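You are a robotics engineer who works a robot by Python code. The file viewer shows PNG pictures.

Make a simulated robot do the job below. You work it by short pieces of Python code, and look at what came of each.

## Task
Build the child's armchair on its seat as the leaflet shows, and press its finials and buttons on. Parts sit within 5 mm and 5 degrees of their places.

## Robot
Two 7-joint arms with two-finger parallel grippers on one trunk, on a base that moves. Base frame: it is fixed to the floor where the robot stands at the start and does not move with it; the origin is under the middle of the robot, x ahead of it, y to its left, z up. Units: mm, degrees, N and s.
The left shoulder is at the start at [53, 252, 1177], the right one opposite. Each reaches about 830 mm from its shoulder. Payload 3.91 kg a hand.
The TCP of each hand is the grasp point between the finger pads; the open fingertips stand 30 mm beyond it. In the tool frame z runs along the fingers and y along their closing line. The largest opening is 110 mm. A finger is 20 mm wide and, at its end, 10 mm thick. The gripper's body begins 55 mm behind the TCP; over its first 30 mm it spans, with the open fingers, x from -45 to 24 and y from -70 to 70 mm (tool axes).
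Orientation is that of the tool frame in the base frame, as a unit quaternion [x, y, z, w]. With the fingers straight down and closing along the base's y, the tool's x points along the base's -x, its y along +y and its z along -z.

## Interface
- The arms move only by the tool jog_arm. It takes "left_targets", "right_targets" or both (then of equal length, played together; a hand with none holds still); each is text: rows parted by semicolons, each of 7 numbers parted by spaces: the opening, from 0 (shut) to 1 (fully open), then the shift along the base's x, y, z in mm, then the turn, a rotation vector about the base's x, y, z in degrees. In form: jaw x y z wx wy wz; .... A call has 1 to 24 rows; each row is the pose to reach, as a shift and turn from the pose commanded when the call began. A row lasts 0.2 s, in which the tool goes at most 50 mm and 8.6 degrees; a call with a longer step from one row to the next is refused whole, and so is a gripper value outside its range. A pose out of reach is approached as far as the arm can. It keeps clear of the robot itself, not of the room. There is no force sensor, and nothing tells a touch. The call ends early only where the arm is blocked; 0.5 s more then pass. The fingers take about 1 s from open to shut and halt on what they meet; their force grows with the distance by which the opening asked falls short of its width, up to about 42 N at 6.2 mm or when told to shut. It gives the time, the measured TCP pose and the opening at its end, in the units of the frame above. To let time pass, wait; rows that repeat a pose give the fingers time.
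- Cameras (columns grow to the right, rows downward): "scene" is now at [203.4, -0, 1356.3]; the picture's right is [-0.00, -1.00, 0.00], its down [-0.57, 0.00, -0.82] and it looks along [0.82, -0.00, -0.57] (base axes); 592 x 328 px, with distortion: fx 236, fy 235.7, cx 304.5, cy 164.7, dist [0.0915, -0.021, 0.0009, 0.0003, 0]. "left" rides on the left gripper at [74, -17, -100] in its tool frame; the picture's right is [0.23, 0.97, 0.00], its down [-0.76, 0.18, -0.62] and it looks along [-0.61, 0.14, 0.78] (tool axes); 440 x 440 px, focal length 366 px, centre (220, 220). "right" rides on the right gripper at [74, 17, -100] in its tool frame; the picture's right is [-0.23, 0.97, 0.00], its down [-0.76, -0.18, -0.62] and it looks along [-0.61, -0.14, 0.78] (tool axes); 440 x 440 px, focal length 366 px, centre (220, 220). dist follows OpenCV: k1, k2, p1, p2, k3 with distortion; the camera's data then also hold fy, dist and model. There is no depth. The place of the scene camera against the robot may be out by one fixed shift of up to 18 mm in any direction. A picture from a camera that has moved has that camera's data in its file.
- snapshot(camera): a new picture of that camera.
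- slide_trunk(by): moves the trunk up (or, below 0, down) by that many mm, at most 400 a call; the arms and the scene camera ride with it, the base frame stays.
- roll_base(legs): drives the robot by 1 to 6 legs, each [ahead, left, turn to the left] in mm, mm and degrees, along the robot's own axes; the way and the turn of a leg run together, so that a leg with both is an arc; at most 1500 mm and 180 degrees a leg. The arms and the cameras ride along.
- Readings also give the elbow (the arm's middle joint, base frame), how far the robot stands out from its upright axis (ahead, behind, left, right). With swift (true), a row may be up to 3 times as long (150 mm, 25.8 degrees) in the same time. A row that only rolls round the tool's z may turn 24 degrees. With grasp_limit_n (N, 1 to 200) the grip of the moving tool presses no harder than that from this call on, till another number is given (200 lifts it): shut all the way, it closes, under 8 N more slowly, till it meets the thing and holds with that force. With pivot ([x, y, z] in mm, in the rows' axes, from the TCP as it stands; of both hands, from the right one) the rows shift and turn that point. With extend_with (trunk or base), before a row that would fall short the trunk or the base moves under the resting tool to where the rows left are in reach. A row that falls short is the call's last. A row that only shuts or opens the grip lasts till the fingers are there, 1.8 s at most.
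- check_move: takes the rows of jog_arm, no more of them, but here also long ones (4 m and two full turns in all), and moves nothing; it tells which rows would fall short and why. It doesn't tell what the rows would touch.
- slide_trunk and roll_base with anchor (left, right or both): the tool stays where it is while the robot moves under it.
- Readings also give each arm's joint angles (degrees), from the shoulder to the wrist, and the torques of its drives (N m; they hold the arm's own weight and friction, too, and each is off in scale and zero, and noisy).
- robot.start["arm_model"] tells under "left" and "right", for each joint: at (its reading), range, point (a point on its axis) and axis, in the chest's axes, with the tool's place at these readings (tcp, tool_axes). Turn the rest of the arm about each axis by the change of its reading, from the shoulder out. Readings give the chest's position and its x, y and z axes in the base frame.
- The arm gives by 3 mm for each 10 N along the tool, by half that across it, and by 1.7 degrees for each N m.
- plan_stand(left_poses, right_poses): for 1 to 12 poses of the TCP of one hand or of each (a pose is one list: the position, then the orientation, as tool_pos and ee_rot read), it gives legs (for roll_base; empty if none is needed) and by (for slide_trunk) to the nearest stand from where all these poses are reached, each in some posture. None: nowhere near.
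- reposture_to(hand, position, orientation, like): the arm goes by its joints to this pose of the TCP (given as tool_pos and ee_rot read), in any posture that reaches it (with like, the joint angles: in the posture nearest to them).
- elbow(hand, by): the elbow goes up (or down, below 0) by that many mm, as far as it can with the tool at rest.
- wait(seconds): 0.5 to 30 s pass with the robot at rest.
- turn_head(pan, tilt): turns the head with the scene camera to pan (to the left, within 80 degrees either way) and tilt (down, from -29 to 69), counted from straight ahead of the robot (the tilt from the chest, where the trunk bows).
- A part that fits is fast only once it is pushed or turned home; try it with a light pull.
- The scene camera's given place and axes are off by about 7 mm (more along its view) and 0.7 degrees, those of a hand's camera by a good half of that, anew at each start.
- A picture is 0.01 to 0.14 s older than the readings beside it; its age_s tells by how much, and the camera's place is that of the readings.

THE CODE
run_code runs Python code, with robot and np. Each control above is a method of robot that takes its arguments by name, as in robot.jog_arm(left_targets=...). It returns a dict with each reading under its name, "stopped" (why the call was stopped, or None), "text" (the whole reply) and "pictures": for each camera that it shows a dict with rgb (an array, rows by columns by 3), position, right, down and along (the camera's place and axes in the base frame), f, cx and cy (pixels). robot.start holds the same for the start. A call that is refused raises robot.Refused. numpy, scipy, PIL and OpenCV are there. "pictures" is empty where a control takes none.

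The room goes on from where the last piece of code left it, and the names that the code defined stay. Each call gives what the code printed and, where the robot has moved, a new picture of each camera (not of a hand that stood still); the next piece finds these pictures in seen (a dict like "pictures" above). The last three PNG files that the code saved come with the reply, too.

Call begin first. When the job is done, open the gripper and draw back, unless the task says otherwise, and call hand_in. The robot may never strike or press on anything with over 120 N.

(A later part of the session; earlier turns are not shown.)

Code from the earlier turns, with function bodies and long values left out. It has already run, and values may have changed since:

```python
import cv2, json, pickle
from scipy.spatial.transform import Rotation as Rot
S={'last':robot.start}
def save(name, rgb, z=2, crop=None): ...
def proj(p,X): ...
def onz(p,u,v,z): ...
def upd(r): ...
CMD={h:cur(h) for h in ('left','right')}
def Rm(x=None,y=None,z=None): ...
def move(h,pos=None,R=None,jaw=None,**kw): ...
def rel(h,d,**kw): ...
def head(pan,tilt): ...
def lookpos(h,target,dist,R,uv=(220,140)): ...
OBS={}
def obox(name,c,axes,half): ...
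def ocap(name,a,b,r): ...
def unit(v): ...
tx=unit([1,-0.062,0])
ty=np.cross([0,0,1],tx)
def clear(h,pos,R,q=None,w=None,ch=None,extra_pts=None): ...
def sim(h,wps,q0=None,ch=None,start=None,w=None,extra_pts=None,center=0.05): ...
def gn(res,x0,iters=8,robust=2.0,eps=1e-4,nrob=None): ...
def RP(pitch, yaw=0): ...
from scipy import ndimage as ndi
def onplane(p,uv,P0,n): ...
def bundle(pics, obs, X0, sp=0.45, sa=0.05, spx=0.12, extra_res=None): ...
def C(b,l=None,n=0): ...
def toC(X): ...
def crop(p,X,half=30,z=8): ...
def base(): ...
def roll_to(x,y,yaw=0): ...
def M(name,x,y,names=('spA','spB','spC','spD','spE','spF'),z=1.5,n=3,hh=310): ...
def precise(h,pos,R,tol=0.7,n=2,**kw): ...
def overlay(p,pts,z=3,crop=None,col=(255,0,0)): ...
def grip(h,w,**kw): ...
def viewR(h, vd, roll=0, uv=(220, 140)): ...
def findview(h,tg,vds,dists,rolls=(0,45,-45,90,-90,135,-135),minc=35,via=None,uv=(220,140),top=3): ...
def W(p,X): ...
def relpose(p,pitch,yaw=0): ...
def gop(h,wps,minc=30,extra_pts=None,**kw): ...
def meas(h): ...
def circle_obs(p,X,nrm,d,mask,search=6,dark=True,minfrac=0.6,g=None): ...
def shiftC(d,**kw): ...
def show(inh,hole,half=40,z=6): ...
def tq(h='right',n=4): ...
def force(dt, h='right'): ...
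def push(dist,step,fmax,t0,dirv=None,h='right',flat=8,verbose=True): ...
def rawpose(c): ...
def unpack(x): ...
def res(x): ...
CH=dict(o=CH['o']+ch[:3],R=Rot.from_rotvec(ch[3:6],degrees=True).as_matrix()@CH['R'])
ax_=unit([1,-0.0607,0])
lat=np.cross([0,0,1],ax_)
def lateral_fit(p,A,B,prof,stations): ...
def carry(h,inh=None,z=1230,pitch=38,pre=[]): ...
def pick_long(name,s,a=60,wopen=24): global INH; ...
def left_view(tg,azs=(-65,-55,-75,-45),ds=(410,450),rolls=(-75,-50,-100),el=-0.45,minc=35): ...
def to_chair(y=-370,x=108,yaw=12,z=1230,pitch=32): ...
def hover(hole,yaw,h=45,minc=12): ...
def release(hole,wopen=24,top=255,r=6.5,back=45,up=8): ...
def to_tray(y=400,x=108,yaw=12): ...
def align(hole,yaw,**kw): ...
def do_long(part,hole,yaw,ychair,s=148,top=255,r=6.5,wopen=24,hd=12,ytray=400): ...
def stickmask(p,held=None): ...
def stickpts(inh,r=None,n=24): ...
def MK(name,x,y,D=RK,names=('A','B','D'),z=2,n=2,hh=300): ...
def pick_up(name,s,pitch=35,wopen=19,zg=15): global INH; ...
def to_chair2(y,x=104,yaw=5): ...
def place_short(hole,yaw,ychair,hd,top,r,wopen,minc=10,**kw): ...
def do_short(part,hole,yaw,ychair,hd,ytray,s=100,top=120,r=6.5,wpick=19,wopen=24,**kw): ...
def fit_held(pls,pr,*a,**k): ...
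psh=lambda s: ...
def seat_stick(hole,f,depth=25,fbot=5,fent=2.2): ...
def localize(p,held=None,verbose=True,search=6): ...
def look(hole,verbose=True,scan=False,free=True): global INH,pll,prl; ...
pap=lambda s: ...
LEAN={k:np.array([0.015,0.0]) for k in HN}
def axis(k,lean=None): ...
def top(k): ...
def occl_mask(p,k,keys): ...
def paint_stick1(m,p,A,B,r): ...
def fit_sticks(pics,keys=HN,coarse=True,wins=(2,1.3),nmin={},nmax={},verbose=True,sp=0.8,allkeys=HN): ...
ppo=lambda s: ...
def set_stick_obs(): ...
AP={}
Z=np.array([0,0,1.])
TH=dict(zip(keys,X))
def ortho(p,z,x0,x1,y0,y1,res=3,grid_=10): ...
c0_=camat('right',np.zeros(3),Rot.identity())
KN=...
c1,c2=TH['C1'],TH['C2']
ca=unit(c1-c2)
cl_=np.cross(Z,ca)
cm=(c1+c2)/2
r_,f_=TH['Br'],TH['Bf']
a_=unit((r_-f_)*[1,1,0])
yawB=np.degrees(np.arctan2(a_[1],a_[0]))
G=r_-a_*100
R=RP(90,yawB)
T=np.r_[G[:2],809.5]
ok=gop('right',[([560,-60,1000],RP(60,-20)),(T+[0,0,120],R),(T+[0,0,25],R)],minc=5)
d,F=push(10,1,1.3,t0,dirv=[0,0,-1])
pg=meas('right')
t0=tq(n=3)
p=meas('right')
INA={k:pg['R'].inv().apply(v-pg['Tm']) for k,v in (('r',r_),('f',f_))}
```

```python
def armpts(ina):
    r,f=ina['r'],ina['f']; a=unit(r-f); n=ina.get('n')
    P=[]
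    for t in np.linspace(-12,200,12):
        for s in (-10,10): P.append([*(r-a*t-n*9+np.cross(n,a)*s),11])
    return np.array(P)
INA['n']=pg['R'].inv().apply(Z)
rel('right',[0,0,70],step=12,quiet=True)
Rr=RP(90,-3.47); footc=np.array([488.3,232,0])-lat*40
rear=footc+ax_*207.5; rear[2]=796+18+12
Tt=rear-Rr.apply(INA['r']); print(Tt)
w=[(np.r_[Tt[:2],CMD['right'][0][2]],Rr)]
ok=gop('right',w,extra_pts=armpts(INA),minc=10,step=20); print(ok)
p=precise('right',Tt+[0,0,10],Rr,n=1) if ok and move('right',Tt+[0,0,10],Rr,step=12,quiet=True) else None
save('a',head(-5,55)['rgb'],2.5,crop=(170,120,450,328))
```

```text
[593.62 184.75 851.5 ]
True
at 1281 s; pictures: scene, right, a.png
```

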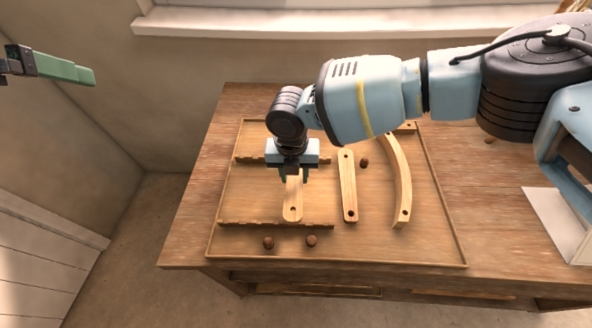

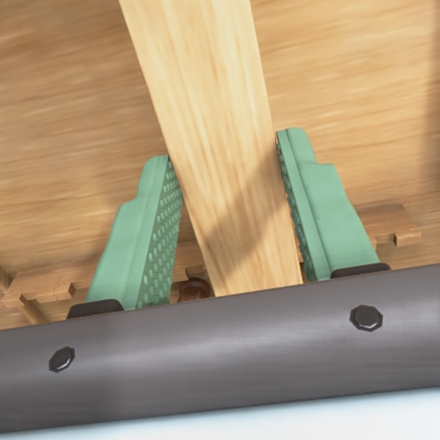

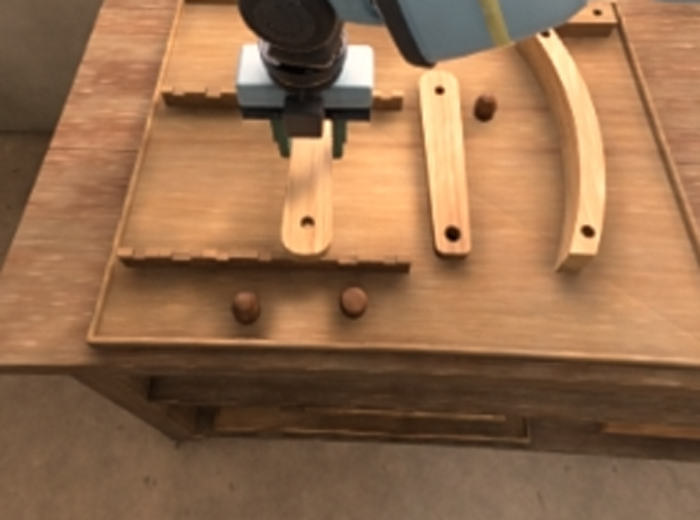

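```python
rel('right',[0,0,-15],step=6,quiet=True); t0=tq(n=3)
d,F=push(16,1,2.0,t0,dirv=[0,0,-1],verbose=False); p=meas('right'); print(d,F,W(p,INA['r']),W(p,INA['f']))
rE,fE=W(p,INA['r']),W(p,INA['f'])
if F[2]>2:
    grip('right',62); rel('right',[0,0,40],step=12,quiet=True)
    def survey_arm(rE,fE):
        ps=[]
        for tg,vd,d in [((rE+fE)/2,[0.12,0,-1],330),((rE+fE)/2,[0.5,0.35,-1],330)]:
            R=viewR('right',vd,0); T=lookpos('right',tg,d,R,uv=(228,125))
            if gop('right',[(T,R)],minc=15): ps.append(meas('right'))
        obs=[]
        for i,p in enumerate(ps):
            for j,(X,dd) in enumerate(((rE,16.7),(fE,12.7))):
                o=circle_obs(p,X,Z,dd,p['mask'],search=7,minfrac=0.8)
                if o: obs.append((i,j,*o[0]))
        X,cams,_,rr=bundle(ps,obs,[rE,fE],extra_res=lambda X:np.array([(np.linalg.norm(X[0]-X[1])-180.6)/0.1])); print(len(obs),X,np.abs(rr).max().round(2))
        return X,cams
    (rE,fE),cams=survey_arm(rE,fE); save('a',np.hstack([overlay(c,[rE,fE],2,(0,0,440,310)) for c in cams]),1)
```

```text
8 [-0.48 -0.67  3.94] [693.89 178.32 813.72] [513.59 188.82 813.17]
REFUSED {'err': 9.1, 'margin': 0, 'q': array([ 111.,   33., -120.,  144.,    6.,  -82.,  -79.]), 'near': {'but1': 160, 'fin1': 169, 'crest0': 178, 'leaf': 179}}
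2 [[693.47 178.9  814.62]
 [513.17 189.2  813.55]] 0.0
at 1296 s; pictures: scene, right, a.png
```

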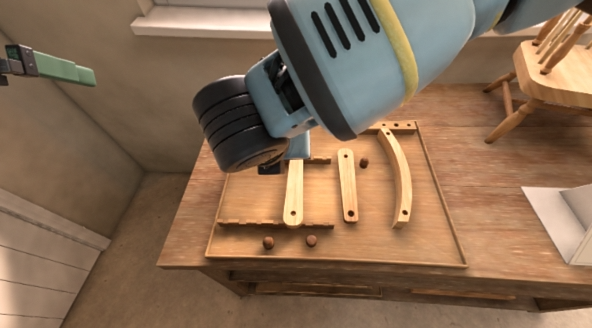

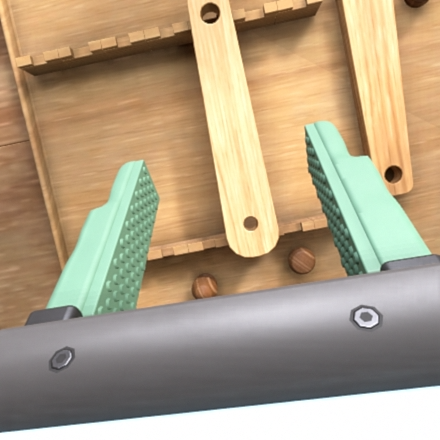

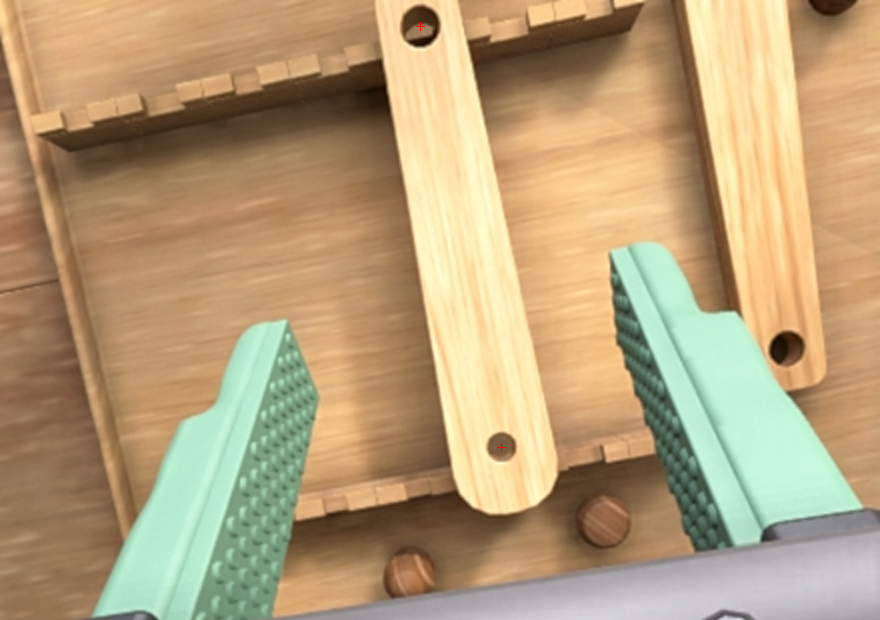

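```python
def grip_arm(rE,fE,dg=55,pitch=48,zg=18):
    global INA
    a=unit(rE-fE); yaw=np.degrees(np.arctan2(a[1],a[0])); R=RP(pitch,yaw); T=rE-a*dg-[0,0,9]-R.apply([0,0,zg])
    grip('right',52)
    if not gop('right',[(T+[0,0,100],R),(T+[0,0,35],R)],minc=10): return False
    p=precise('right',T+[0,0,35],R)
    o=circle_obs(p,rE,Z,16.7,p['mask'],search=8); e=onplane(p,o[0],rE,Z)-rE; print('hole seen off by',e)
    rel('right',T+e-p['Tm']+[0,0,35],quiet=True); t0=tq(n=2); rel('right',[0,0,-35],step=10,quiet=True)
    p=meas('right'); o=circle_obs(p,rE+e,Z,16.7,p['mask'],search=10); e=onplane(p,o[0],rE,Z)-rE
    INA=dict(r=p['R'].inv().apply(rE+e-p['Tm']),f=p['R'].inv().apply(fE+e-p['Tm']),n=p['R'].inv().apply(Z)); print(INA,'F',force(p['tq']-t0))
    print('width',grip('right',0)); p1=meas('right')
    rel('right',[0,0,10],step=3,quiet=True); rel('right',[0,0,20],step=8,quiet=True); p2=meas('right')
    for q in (p,p1,p2): print(circle_obs(q,W(q,INA['r']),q['R'].apply(INA['n']),16.7,q['mask'],search=12))
    save('a',np.hstack([overlay(q,[W(q,INA['r'])],2,(60,0,380,300)) for q in (p1,p2)]),1)
    return True
gop('right',[([600,100,1020],RP(55,-3))]); roll_to(100,380,3)
rE[2]=fE[2]=813.8
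grip_arm(rE,fE)
```

```text
base [100.5, 370.1, 2.9] None []
hole seen off by [ 0.02 -0.97  0.  ]
{'r': array([46.74,  0.71, 47.06]), 'f': array([-86.85,   0.63, -74.47]), 'n': array([ 0.67,  0.  , -0.74])} F [ 1.44  0.64 -1.43]
width 39.1
(array([199.26,  28.96]), 1.0, np.float64(0.4209779553281869))
(array([198.07,  29.68]), 1.0, np.float64(0.39841658211297915))
(array([203.36,  41.39]), 1.0, np.float64(-1.2716029593572993))
at 1313 s; pictures: scene, right, left, a.png
```

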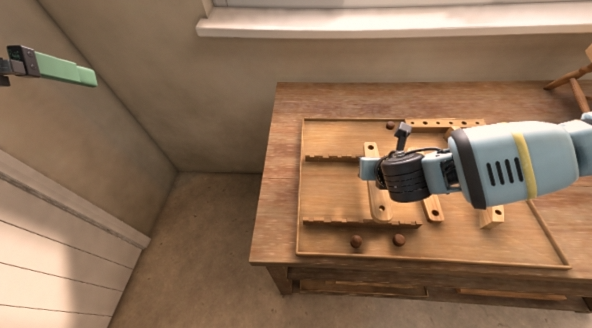

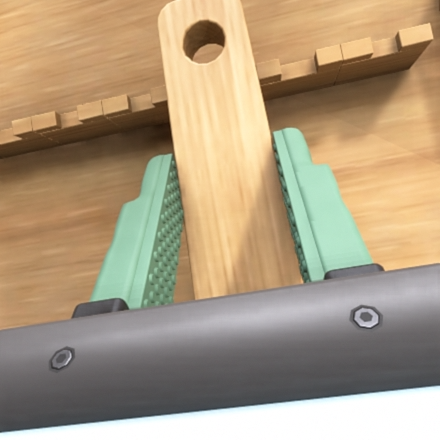

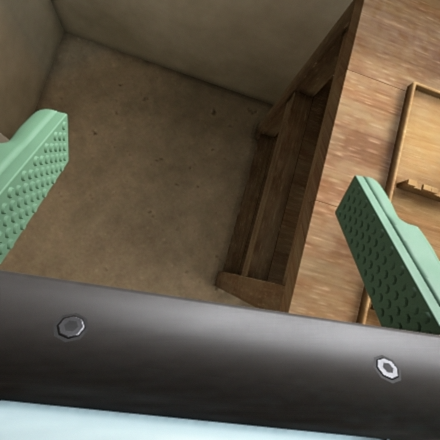

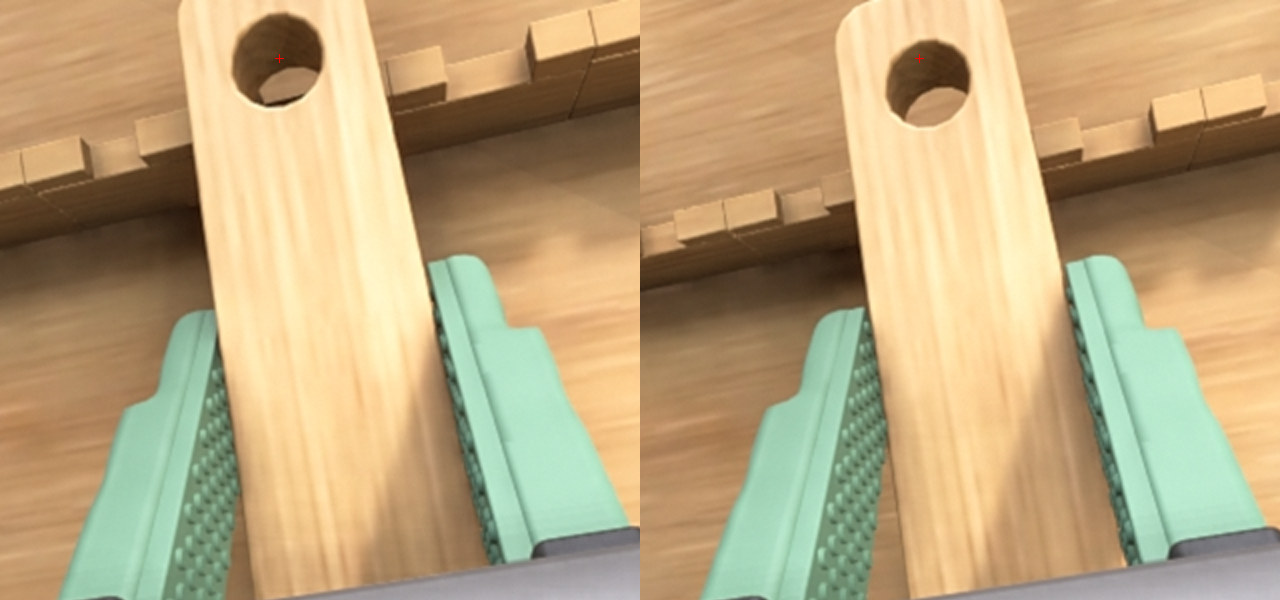

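```python
tg=CMD['right'][0]+[-30,0,-20]
Rv=viewR('left',[0.1,-1,-0.2],-110); Tv=lookpos('left',tg,330,Rv)
ok=gop('left',[(Tv+[0,100,80],Rv),(Tv,Rv)]); print(ok)
pl=meas('left'); p=meas('right')
def arm_outline(ina):
    r,f,n=ina['r'],ina['f'],ina['n']; a=unit(r-f); l=np.cross(n,a); P=[r,f]
    for t in (0,60,120,180.6):
        for s in (-1,1):
            for h in (0,18): P.append(r-a*t+l*s*(17.5+t*5.6/180.6)-n*h)
    return np.array(P)
save('a',overlay(pl,[W(p,x) for x in arm_outline(INA)],3,(0,0,440,320)),1)
print(circle_obs(p,W(p,INA['r']),p['R'].apply(INA['n']),15.5,p['mask'],search=14), S['last']['right_width'])
```

```text
True
(array([203.37,  41.35]), 1.0, np.float64(0.3461087356892484)) 37.7
at 1317 s; pictures: scene, left, a.png
```

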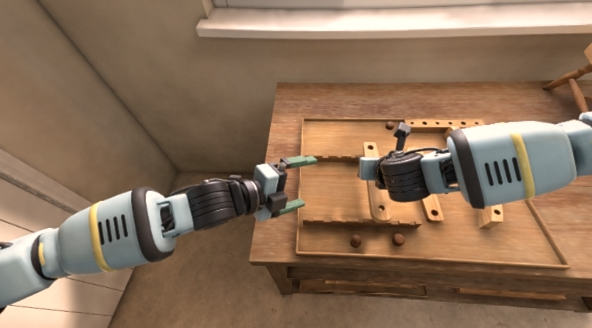

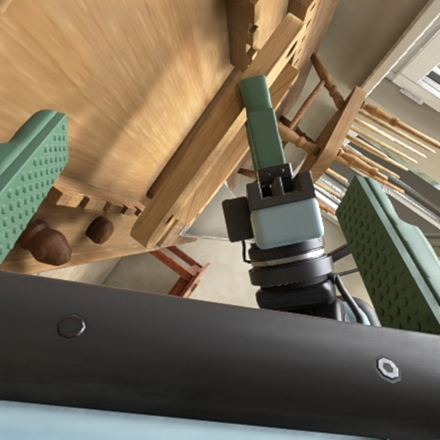

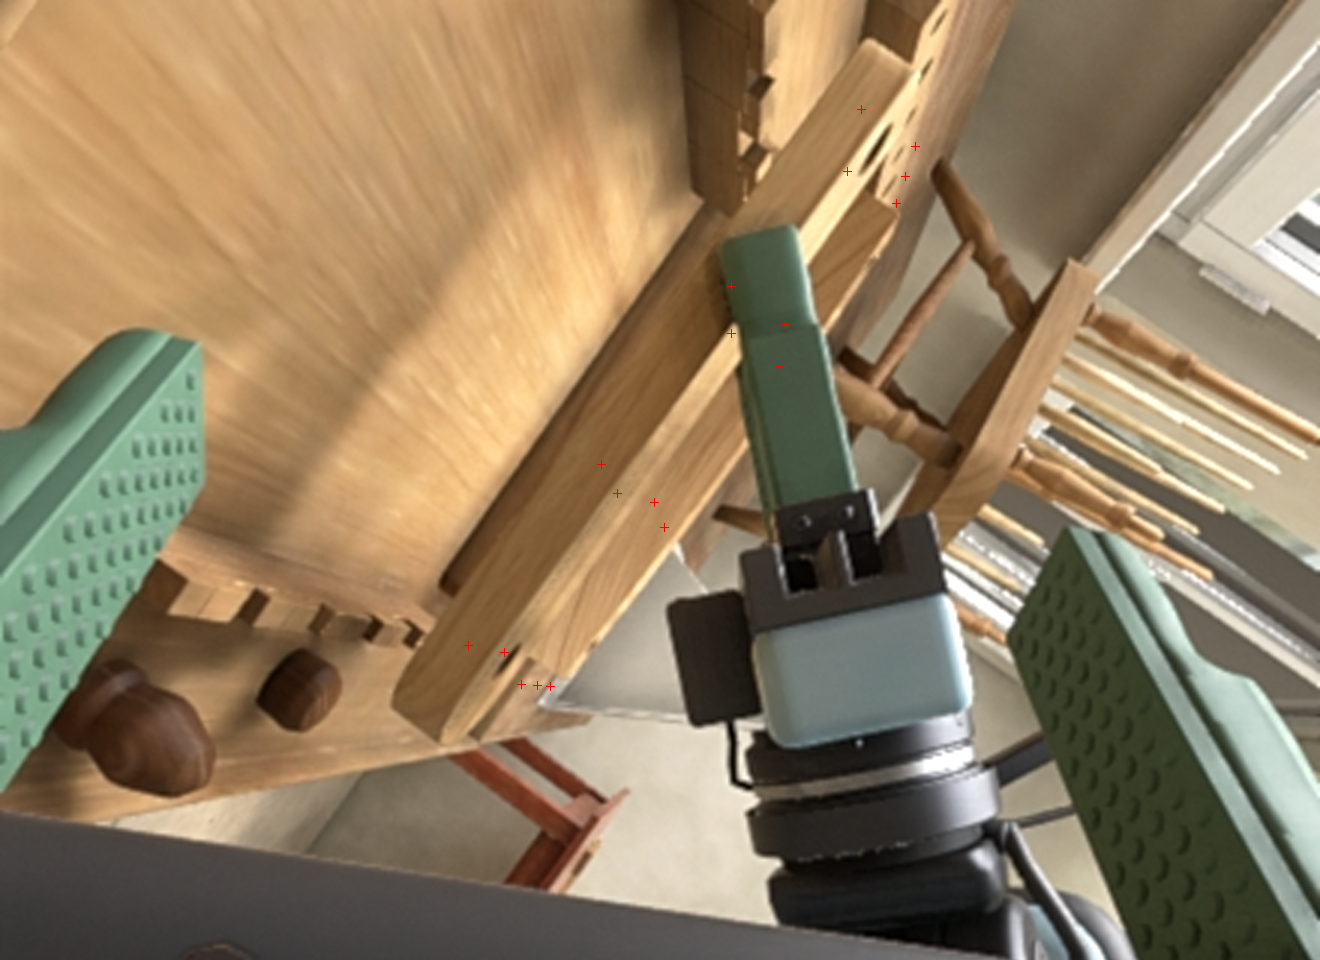

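```python
INA['r']=INA['r']-INA['n']*11; INA['f']=INA['f']-INA['n']*11
def holepx(search=12):
    q=meas('right'); o=circle_obs(q,W(q,INA['r']),q['R'].apply(INA['n']),16.7,q['mask'],search=search); return o,q['w']
print(holepx(), proj(c0_,INA['r']))
for i in range(2):
    rel('right',[0,0,40],quiet=True); print(holepx())
    rel('right',[0,0,-40],quiet=True); print(holepx())
rel('right',[0,0,10],step=3,quiet=True); print(holepx())
upd(robot.wait(seconds=5)); print(holepx())
```

```text
((array([203.35,  41.32]), 1.0, np.float64(0.41844750569779193)), 37.7) [205.02  44.78]
((array([203.35,  41.27]), 1.0, np.float64(0.38327702432016864)), 37.7)
((array([203.37,  41.34]), 1.0, np.float64(0.4442325702819265)), 37.7)
((array([203.37,  41.26]), 1.0, np.float64(0.4170936975636835)), 37.7)
((array([203.38,  41.31]), 1.0, np.float64(0.45373639282177697)), 37.7)
((array([203.41,  41.31]), 1.0, np.float64(0.4655129547512337)), 37.7)
((array([203.39,  41.28]), 1.0, np.float64(0.4609879318826937)), 37.7)
at 1329 s; pictures: scene, right
```

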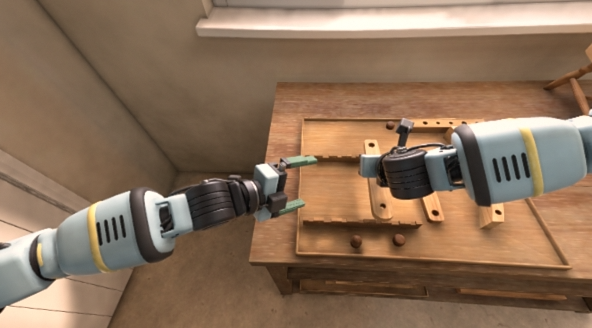

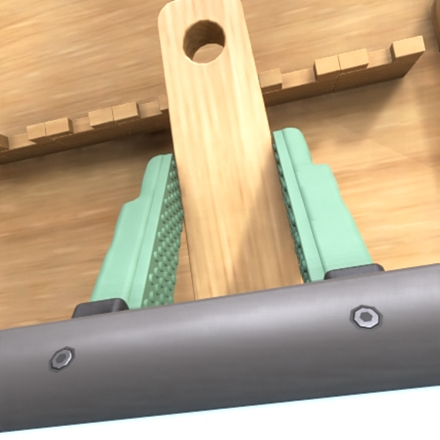

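```python
gop('left',[(CMD['left'][0]+[-20,120,60],CMD['left'][1])])
print(gop('right',[(CMD['right'][0]+[0,0,100],CMD['right'][1]),([660,200,1150],RP(42,0))],extra_pts=armpts(INA),minc=15))
p=meas('right'); tg=W(p,(INA['r']+INA['f'])/2-INA['n']*18)
fv=findview('left',tg,[[0.1,-0.7,0.7],[0.3,-0.6,0.7]],[290],rolls=(0,60,-60,120,-120,170),top=4)
```

```text
True
[ 604.  329. 1011.] (array([ 0.1, -0.7,  0.7]), 290, -120) {'err': 0.0, 'margin': 24, 'q': array([ 65.,  22., -76.,  91.,  50.,  28., -48.]), 'near': {'tray': 109, 'table': 115, 'fin1': 178, 'lwall': 235}}
[ 590.  324. 1011.] (array([ 0.3, -0.6,  0.7]), 290, 170) {'err': 0.0, 'margin': 24, 'q': array([ 81.,  24., -95.,  89.,  51.,  39.,  17.]), 'near': {'tray': 99, 'table': 105, 'fin1': 159, 'lwall': 232}}
[ 567.  308. 1007.] (array([ 0.3, -0.6,  0.7]), 290, -120) {'err': 0.0, 'margin': 22, 'q': array([ 31.,   4., -45., 100.,  17.,  10., -53.]), 'near': {'table': 94, 'tray': 101, 'fin1': 132, 'but1': 208}}
[601. 311. 994.] (array([ 0.1, -0.7,  0.7]), 290, -60) {'err': 0.0, 'margin': 18, 'q': array([ 38.,  -5., -40.,  73.,   0.,  46., -81.]), 'near': {'tray': 41, 'table': 47, 'fin1': 115, 'but1': 189}}
at 1333 s; pictures: scene, right, left
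```

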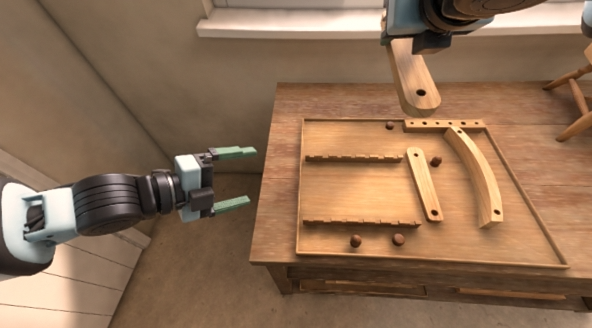

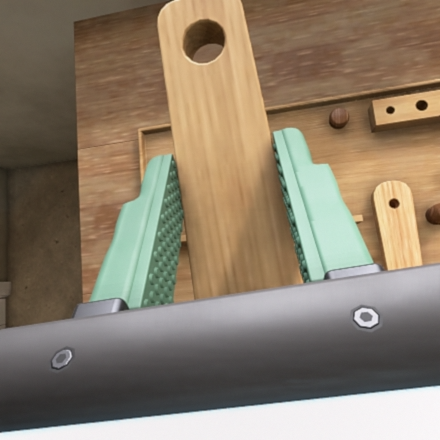

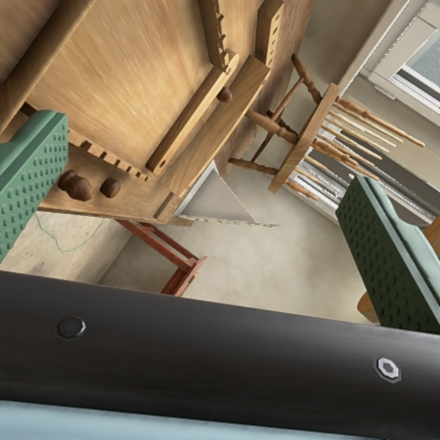

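```python
prA=meas('right'); UL=[]
if gop('left',[(fv[0][1],fv[0][2])]): UL.append(meas('left'))
Rv=viewR('left',[0.1,-1,0.0],-120); Tv=lookpos('left',tg,300,Rv)
if gop('left',[(Tv,Rv)]): UL.append(meas('left'))
def arm_feats(ina):
    r,f,n=ina['r'],ina['f'],ina['n']; a=unit(r-f)
    return [r-n*18-a*t for t in (0,60.2,120.4,180.6)]+list(arm_outline(ina))
save('a',np.hstack([overlay(q,[W(prA,x) for x in arm_feats(INA)],2,(0,0,440,320)) for q in UL]),1)
```

```text
at 1339 s; pictures: scene, left, a.png
```

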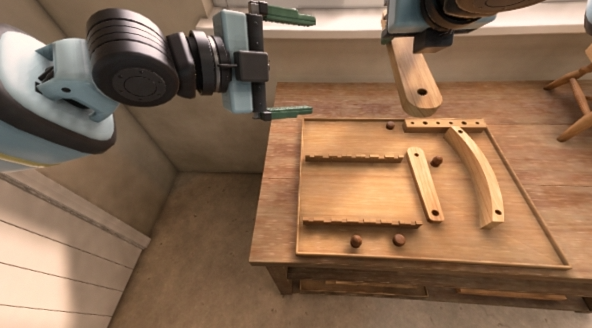

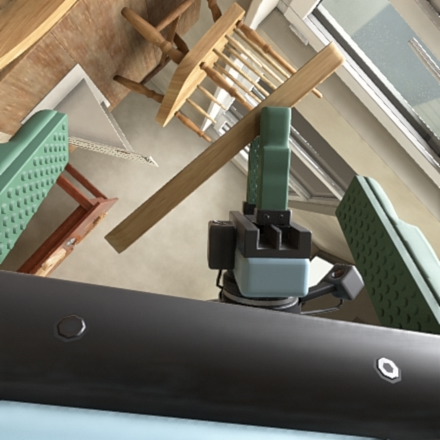

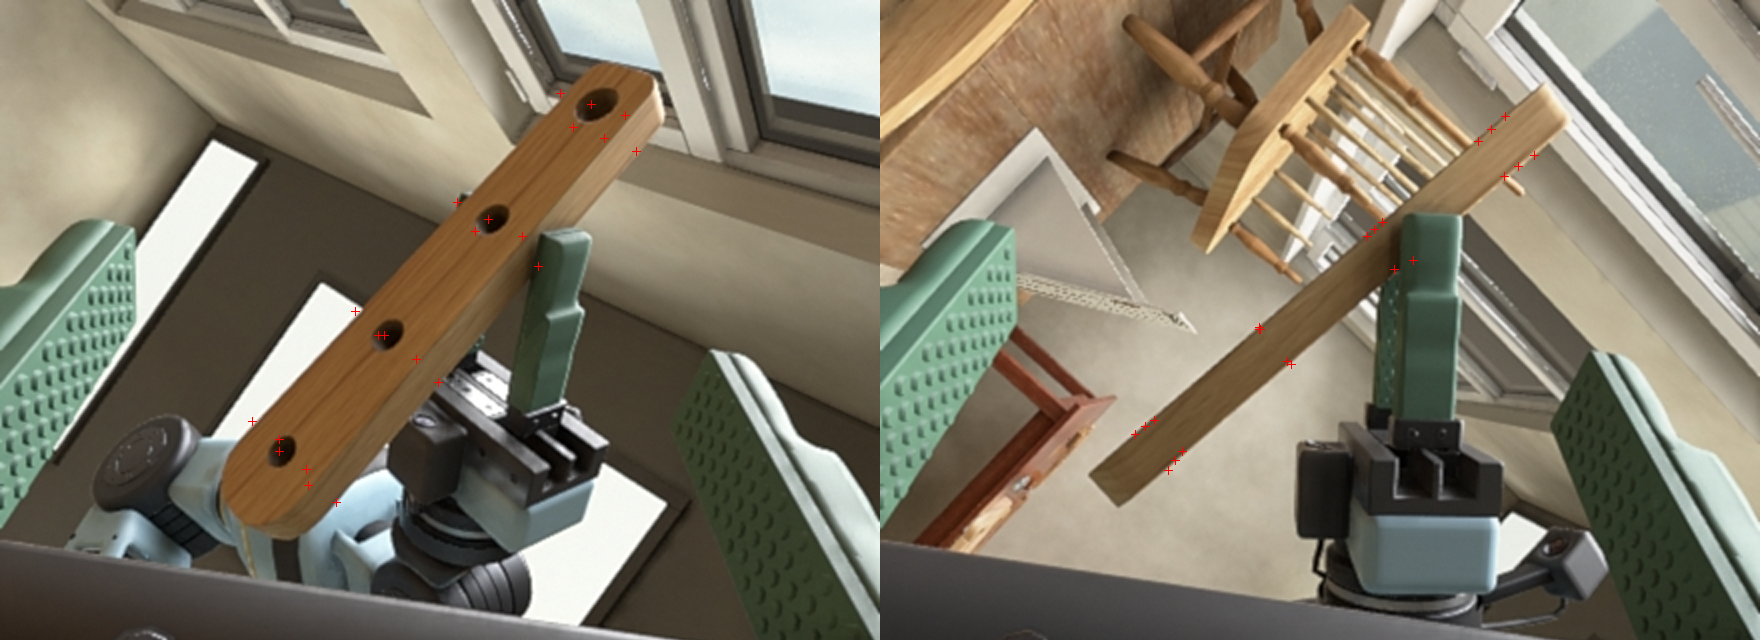

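```python
def intool(p,pr):
    Ri=pr['R'].inv(); q=dict(p); q['position']=Ri.apply(p['position']-pr['Tm'])
    for k in ('right','down','along'): q[k]=Ri.apply(p[k])
    return q
def edge_obs(p,X,Tn,win=2.5,thr=5,mask=None):
    # X: (n,3) points, Tn: (n,3) tangents -> (uv of edge, normal, ok)
    uv=np.atleast_2d(proj(p,X)); t2=np.atleast_2d(proj(p,X+Tn*0.5))-uv; t2/=np.linalg.norm(t2,axis=1)[:,None]; N=np.c_[t2[:,1],-t2[:,0]]
    ts=np.arange(-win,win+.01,0.25); im=p['rgb'].astype(np.float32); pr=0
    for a in (-1,0,1):
        Q=uv[:,None]+t2[:,None]*a+N[:,None]*ts[None,:,None]
        pr=pr+np.stack([ndi.map_coordinates(im[...,c],[Q[...,1],Q[...,0]],order=1,mode='nearest') for c in range(3)],-1)/3
    g=np.linalg.norm(ndi.gaussian_filter1d(pr,1.5,axis=1,order=1,mode='nearest'),axis=2)/0.25
    i=g.argmax(1); mk=p['mask'] if mask is None else mask
    ok=(i>0)&(i<len(ts)-1)&(g.max(1)>thr)&(ndi.map_coordinates(mk,[Q[...,1],Q[...,0]],order=0).min(1)>0)&((uv>3)&(uv<436)).all(1)
    i=np.clip(i,1,len(ts)-2); k=np.arange(len(i)); den=g[k,i-1]-2*g[k,i]+g[k,i+1]
    t=ts[i]+0.25*0.5*(g[k,i-1]-g[k,i+1])/np.where(np.abs(den)<1e-6,-1e-6,den)
    return uv+N*t[:,None],N,ok
def fit_rigid(o,R,views,prior=(3,3),rounds=((8,5),(3,2.5),(2,1.5)),verbose=True,shape0=None,shape_sig=None):
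    # views: list of dict(p, circles=[(X,n,d)], lines=fn(shape)->(X,T), sp=sigma of the camera's place)
    o=np.array(o,float); nv=len(views); off=np.zeros((nv,3)); sh=np.array(shape0 if shape0 is not None else [],float); o0,R00,sh0=o.copy(),R,sh.copy()
    for search,win in rounds:
        ob=[]
        for j,v in enumerate(views):
            p=dict(v['p']); p['position']=p['position']+off[j]; cs=[]
            for X,n,d in v.get('circles',[]):
                c=circle_obs(p,o+R.apply(X),R.apply(n),d,p['mask'],search=search,minfrac=v.get('minfrac',0.6))
                if c: cs.append((np.array(X,float),c[0]))
            e=None
            if 'lines' in v:
                X,Tn=v['lines'](sh); e=edge_obs(p,o+R.apply(X),R.apply(Tn),win)
            ob.append((cs,e))
        def res(x):
            oo=o+x[:3];RR=Rot.from_rotvec(x[3:6],degrees=True)*R; of=off+x[6:6+3*nv].reshape(nv,3); s=sh+x[6+3*nv:]; r=[]
            for j,(v,(cs,e)) in enumerate(zip(views,ob)):
                p=dict(v['p']); p['position']=p['position']+of[j]
                for X,uv in cs: r.append((proj(p,oo+RR.apply(X))-uv)/0.15)
                if e is not None and e[2].any(): r.append((((np.atleast_2d(proj(p,oo+RR.apply(v['lines'](s)[0])))-e[0])*e[1]).sum(1)/0.4)[e[2]])
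            n=sum(len(a) for a in r)
            r+=[(of/np.array([v['sp'] for v in views])[:,None]).ravel(),(oo-o0)/prior[0],(RR*R00.inv()).as_rotvec(degrees=True)/prior[1]]
            if len(s): r.append((s-sh0)/shape_sig)
            res.n=n; return np.concatenate(r)
        res(np.zeros(6+3*nv+len(sh))); s=gn(res,np.zeros(6+3*nv+len(sh)),iters=6,robust=1.0,nrob=res.n)
        o=o+s.x[:3];R=Rot.from_rotvec(s.x[3:6],degrees=True)*R;off=off+s.x[6:6+3*nv].reshape(nv,3);sh=sh+s.x[6+3*nv:]
    if verbose: print('obs',[(len(cs),0 if e is None else int(e[2].sum())) for cs,e in ob],'mad',np.median(np.abs(s.r[:res.n])).round(2),'move',o-o0,(R*R00.inv()).as_rotvec(degrees=True),'sd',s.sd[:6],'off',off.round(1).tolist(),'shape',sh)
    return o,R,off,sh
def armlines(spec):
    def fn(sh):
        X=[];T=[]
        for side,h,ts in spec:
            for t in ts: X.append([-t,side*(sh[0]+t*(sh[1]-sh[0])/180.6),-h*sh[2]]); T.append([1,0,0])
        return np.array(X,float),np.array(T,float)
    return fn
def arm_pose(ina):
    return ina['r'],Rm(x=unit(ina['r']-ina['f']),z=ina['n'])
def set_ina(o,R): return dict(r=o,f=o+R.apply([-180.6,0,0]),n=R.apply(Z))
ones=np.ones((440,440),np.uint8)
def ownview(pr): 
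    q=intool(pr,pr); m=ones.copy(); m[278:]=0; q['mask']=m
    return dict(p=q,circles=[([0,0,0],Z,17.0)],lines=armlines([(1,0,np.r_[np.arange(-6,36,3.),np.arange(66,90,3.)]),(-1,0,np.r_[np.arange(-6,36,3.)])]),sp=0.01)
v1=dict(p=intool(UL[0],prA),circles=[([-t,0,-18],Z,d) for t,d in ((0,17),(60.2,13.5),(120.4,13.5),(180.6,12.8))],lines=armlines([(-1,1,np.arange(0,180,8.))]),sp=0.7)
v2=dict(p=intool(UL[1],prA),lines=armlines([(1,0,np.r_[np.arange(-8,25,4.),np.arange(90,180,6.)]),(1,1,np.arange(-8,180,8.))]),sp=0.7)
o,R,off,ASH=fit_rigid(*arm_pose(INA),[ownview(prA),v1,v2],shape0=[17.5,23.1,18],shape_sig=np.array([.3,.3,.3]))
INA=set_ina(o,R); print(INA)
for t,d in ((0,17),(60.2,13.5),(120.4,13.5),(180.6,12.8)):
    p=dict(v1['p']); p['position']=p['position']+off[1]; c=circle_obs(p,o+R.apply([-t,0,-18]),INA['n'],d,p['mask'],search=2); print(t,c and (c[0]-proj(p,o+R.apply([-t,0,-18])),d+c[2]*2*290/365.6))
save('a',np.hstack([overlay(dict(v['p'],position=v['p']['position']+f),arm_feats(INA),2,(0,0,440,300)) for v,f in zip([ownview(prA),v1],off)]),1)
```

```text
obs [(1, 36), (4, 23), (0, 48)] mad 0.37 move [ 1.31 -0.43  1.35] [ 0.11 -0.01  0.01] sd [0.12 0.06 0.49 0.37 0.05 0.35] off [[-0.0, -0.0, -0.0], [0.3, 1.0, 0.8], [0.6, -0.2, -0.7]] shape [17.48 23.09 17.5 ]
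{'r': array([40.65,  0.24, 56.55]), 'f': array([-92.91,   0.37, -65.01]), 'n': array([ 0.67,  0.  , -0.74])}
0 (array([0.05, 0.27]), np.float64(16.717809525564444))
60.2 (array([ 0.05, -0.05]), np.float64(13.442607517518319))
120.4 (array([-0.06, -0.19]), np.float64(13.462807894719228))
180.6 (array([-0.53,  0.08]), np.float64(12.897990198286843))
at 1339 s; pictures: a.png
```

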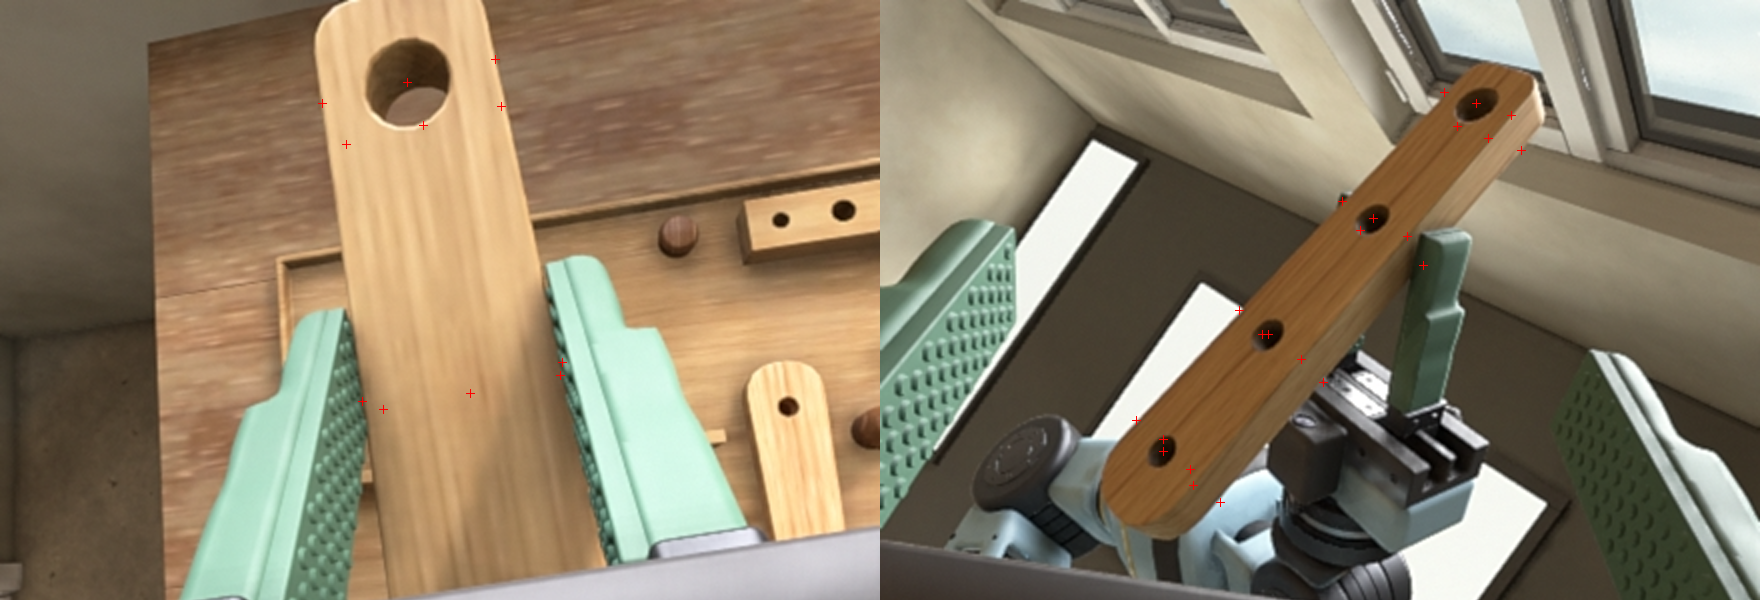

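```python
def arm_target(side,n_under,ina=None,fo=(0,0)):
    # tool pose for the armrest with its underside at n_under, rear hole on the back post's axis
    ina=INA if ina is None else ina; B_,A_=('BL','AL') if side=='L' else ('BR','AR')
    rear=C(B_,n_under+9)+CH['R'][:,:2]@(LEAN[B_]*(n_under+21.5))
    fr=C(A_,n_under+9)+CH['R'][:,:2]@(LEAN[A_]*140+np.array(fo))
    a=unit(rear-fr); n_=CH['R'][:,2]; Rw=Rm(x=a,z=n_); o,Rt=arm_pose(ina); R=Rw*Rt.inv()
    return rear+n_*9-R.apply(o),R
gop('left',[(CMD['left'][0]+[-30,150,0],CMD['left'][1]),relpose([450,290,1170],45)])
ok=gop('right',[relpose([510,-250,1240],48)],extra_pts=armpts(INA),minc=20); print(ok)
if ok:
    roll_to(100,-400,12); head(-25,20)
    T,R=arm_target('R',302+15); print(T)
    w=[(T+[-90,25,25],R),(T,R)]
    print(sim('right',w,extra_pts=armpts(INA)))
    print(sim('right',w+[arm_target('R',110)]))
```

```text
True
base [99.8, -397.7, 12.5] None []
[ 840.47 -740.71 1293.1 ]
{'err': 0.0, 'margin': 15, 'q': array([ 136.,   44.,  -86.,   55.,   70.,  -89., -143.]), 'near': {'BR': 12, 'S5': 66, 'S4': 89, 'S3': 122}}
{'err': 0.0, 'margin': 15, 'q': array([ 115.,   60.,  -87.,   84.,   62.,  -76., -123.]), 'near': {'R2': -4, 'R1': 35, 'BR': 36, 'AR': 36}}
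at 1353 s; pictures: scene, right, left
```

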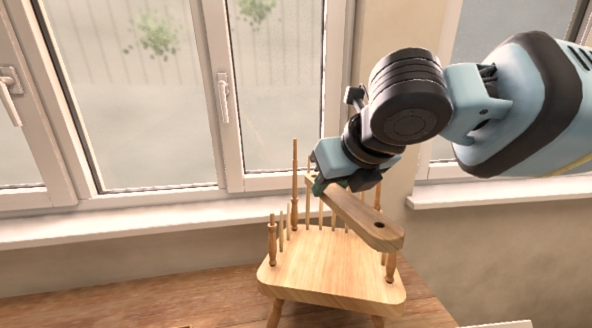

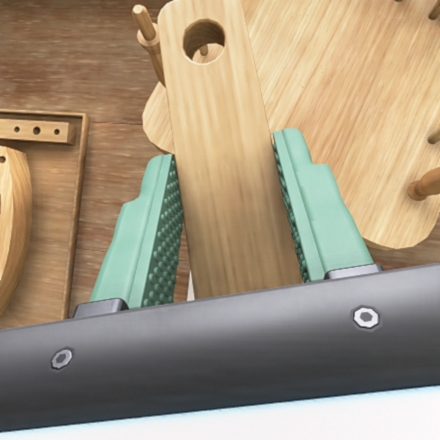

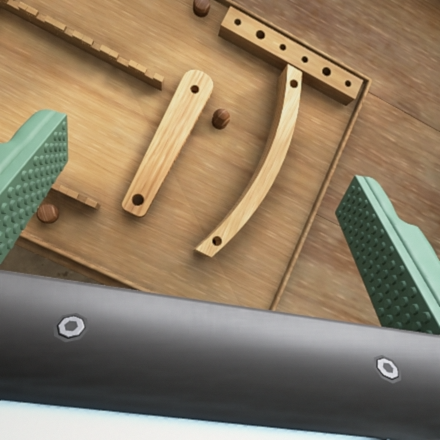

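```python
_clear=clear
def clear(h,pos,R,q=None,w=None,ch=None,extra_pts=None):
    return _clear(h,pos,R,q,S['last'][h+'_width'] if w is None else w,ch,extra_pts)
print(gop('right',w,extra_pts=armpts(INA),minc=8))
print(left_view(C('BR',265)-CH['R'][:,0]*50,azs=(-75,-65,-85,-55),ds=(370,420,470),el=-0.4,rolls=(-100,-75,-125)))
pr=meas('right'); pl=meas('left')
def stick_marks(keys): return [top(k) for k in keys]
def showboth(pr,pl,keys,z=2):
    F=arm_feats(INA)[:6]+arm_feats(INA)[6:10]+arm_feats(INA)[-4:]
    ims=[]
    for q in (pr,pl):
        im=overlay(q,[W(pr,x) for x in F],z)
        for X in stick_marks(keys):
            u=(proj(q,X)+0.5)*z-0.5
            if np.abs(u).max()<5000: cv2.drawMarker(im,tuple(np.round(u).astype(int)),(0,0,255),cv2.MARKER_TILTED_CROSS,9,1)
        ims.append(im[:310*z])
    return np.hstack(ims)
save('a',showboth(pr,pl,['BR','R2','R1','AR','S5','S4']),1)
```

```text
True
left view -75 370 -75 4 {'AL': 152, 'ALv': 179, 'L1': 184, 'BL': 197}
!! None ["left hand out of reach, approached as far as the arm can: row 14 (row 14: the arm would meet the robot's body; short by 21.0 mm and 0.0 degrees)"]
False
at 1359 s; pictures: scene, right, left, a.png
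```

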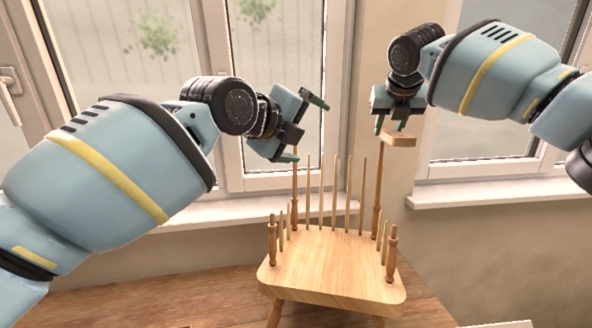

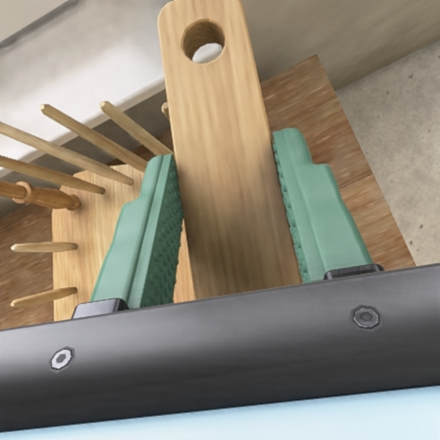

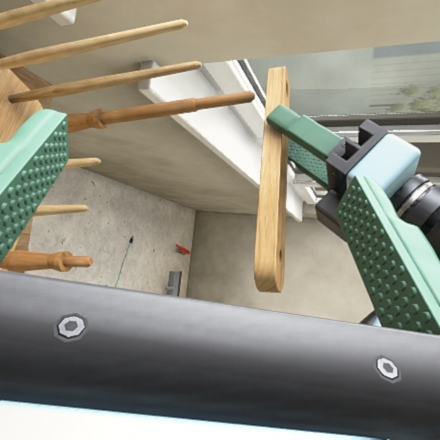

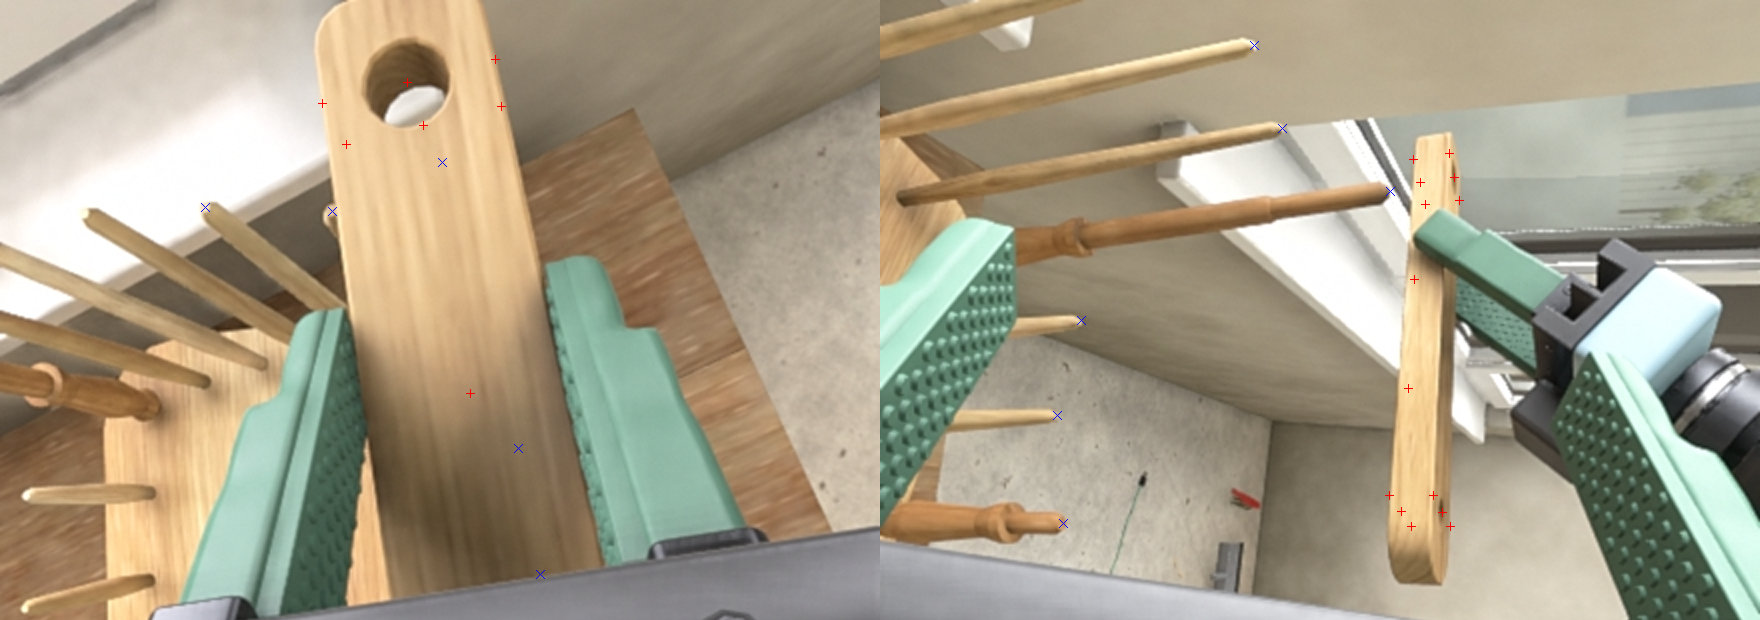

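```python
def arm_state(pr):
    r=toC(W(pr,INA['r']-INA['n']*18)); f=toC(W(pr,INA['f']-INA['n']*18)); n=pr['R'].apply(INA['n'])@CH['R']
    return r,f,np.degrees(n[:2])
def arm_goto(side,n_under,bias=np.zeros(3),pr=None,**kw):
    pr=pr or meas('right'); T,R=arm_target(side,n_under)
    return move('right',CMD['right'][0]+T-pr['Tm']-bias,R*pr['R'].inv()*CMD['right'][1],quiet=True,**kw)
arm_goto('R',306,bias=np.array([0.4,1.3,0]),pr=pr,step=6); t0=tq(n=3)
pdir=-unit(np.subtract(*axis('BR')[::-1]))
d,F=push(22,2,1.5,t0,dirv=pdir,verbose=False); print(d,F)
pr=meas('right'); pl=meas('left'); print(arm_state(pr))
save('a',showboth(pr,pl,['BR','R2','R1','AR','S5','S4']),1); save('b',crop(pr,W(pr,INA['r']),36,9),1)
```

```text
22 [ 0.2  -0.19 -0.51]
(array([   2.48, -126.39,  283.28]), array([-177.52, -140.97,  284.37]), array([ 0.37, -0.26]))
at 1374 s; pictures: scene, right, a.png, b.png
```

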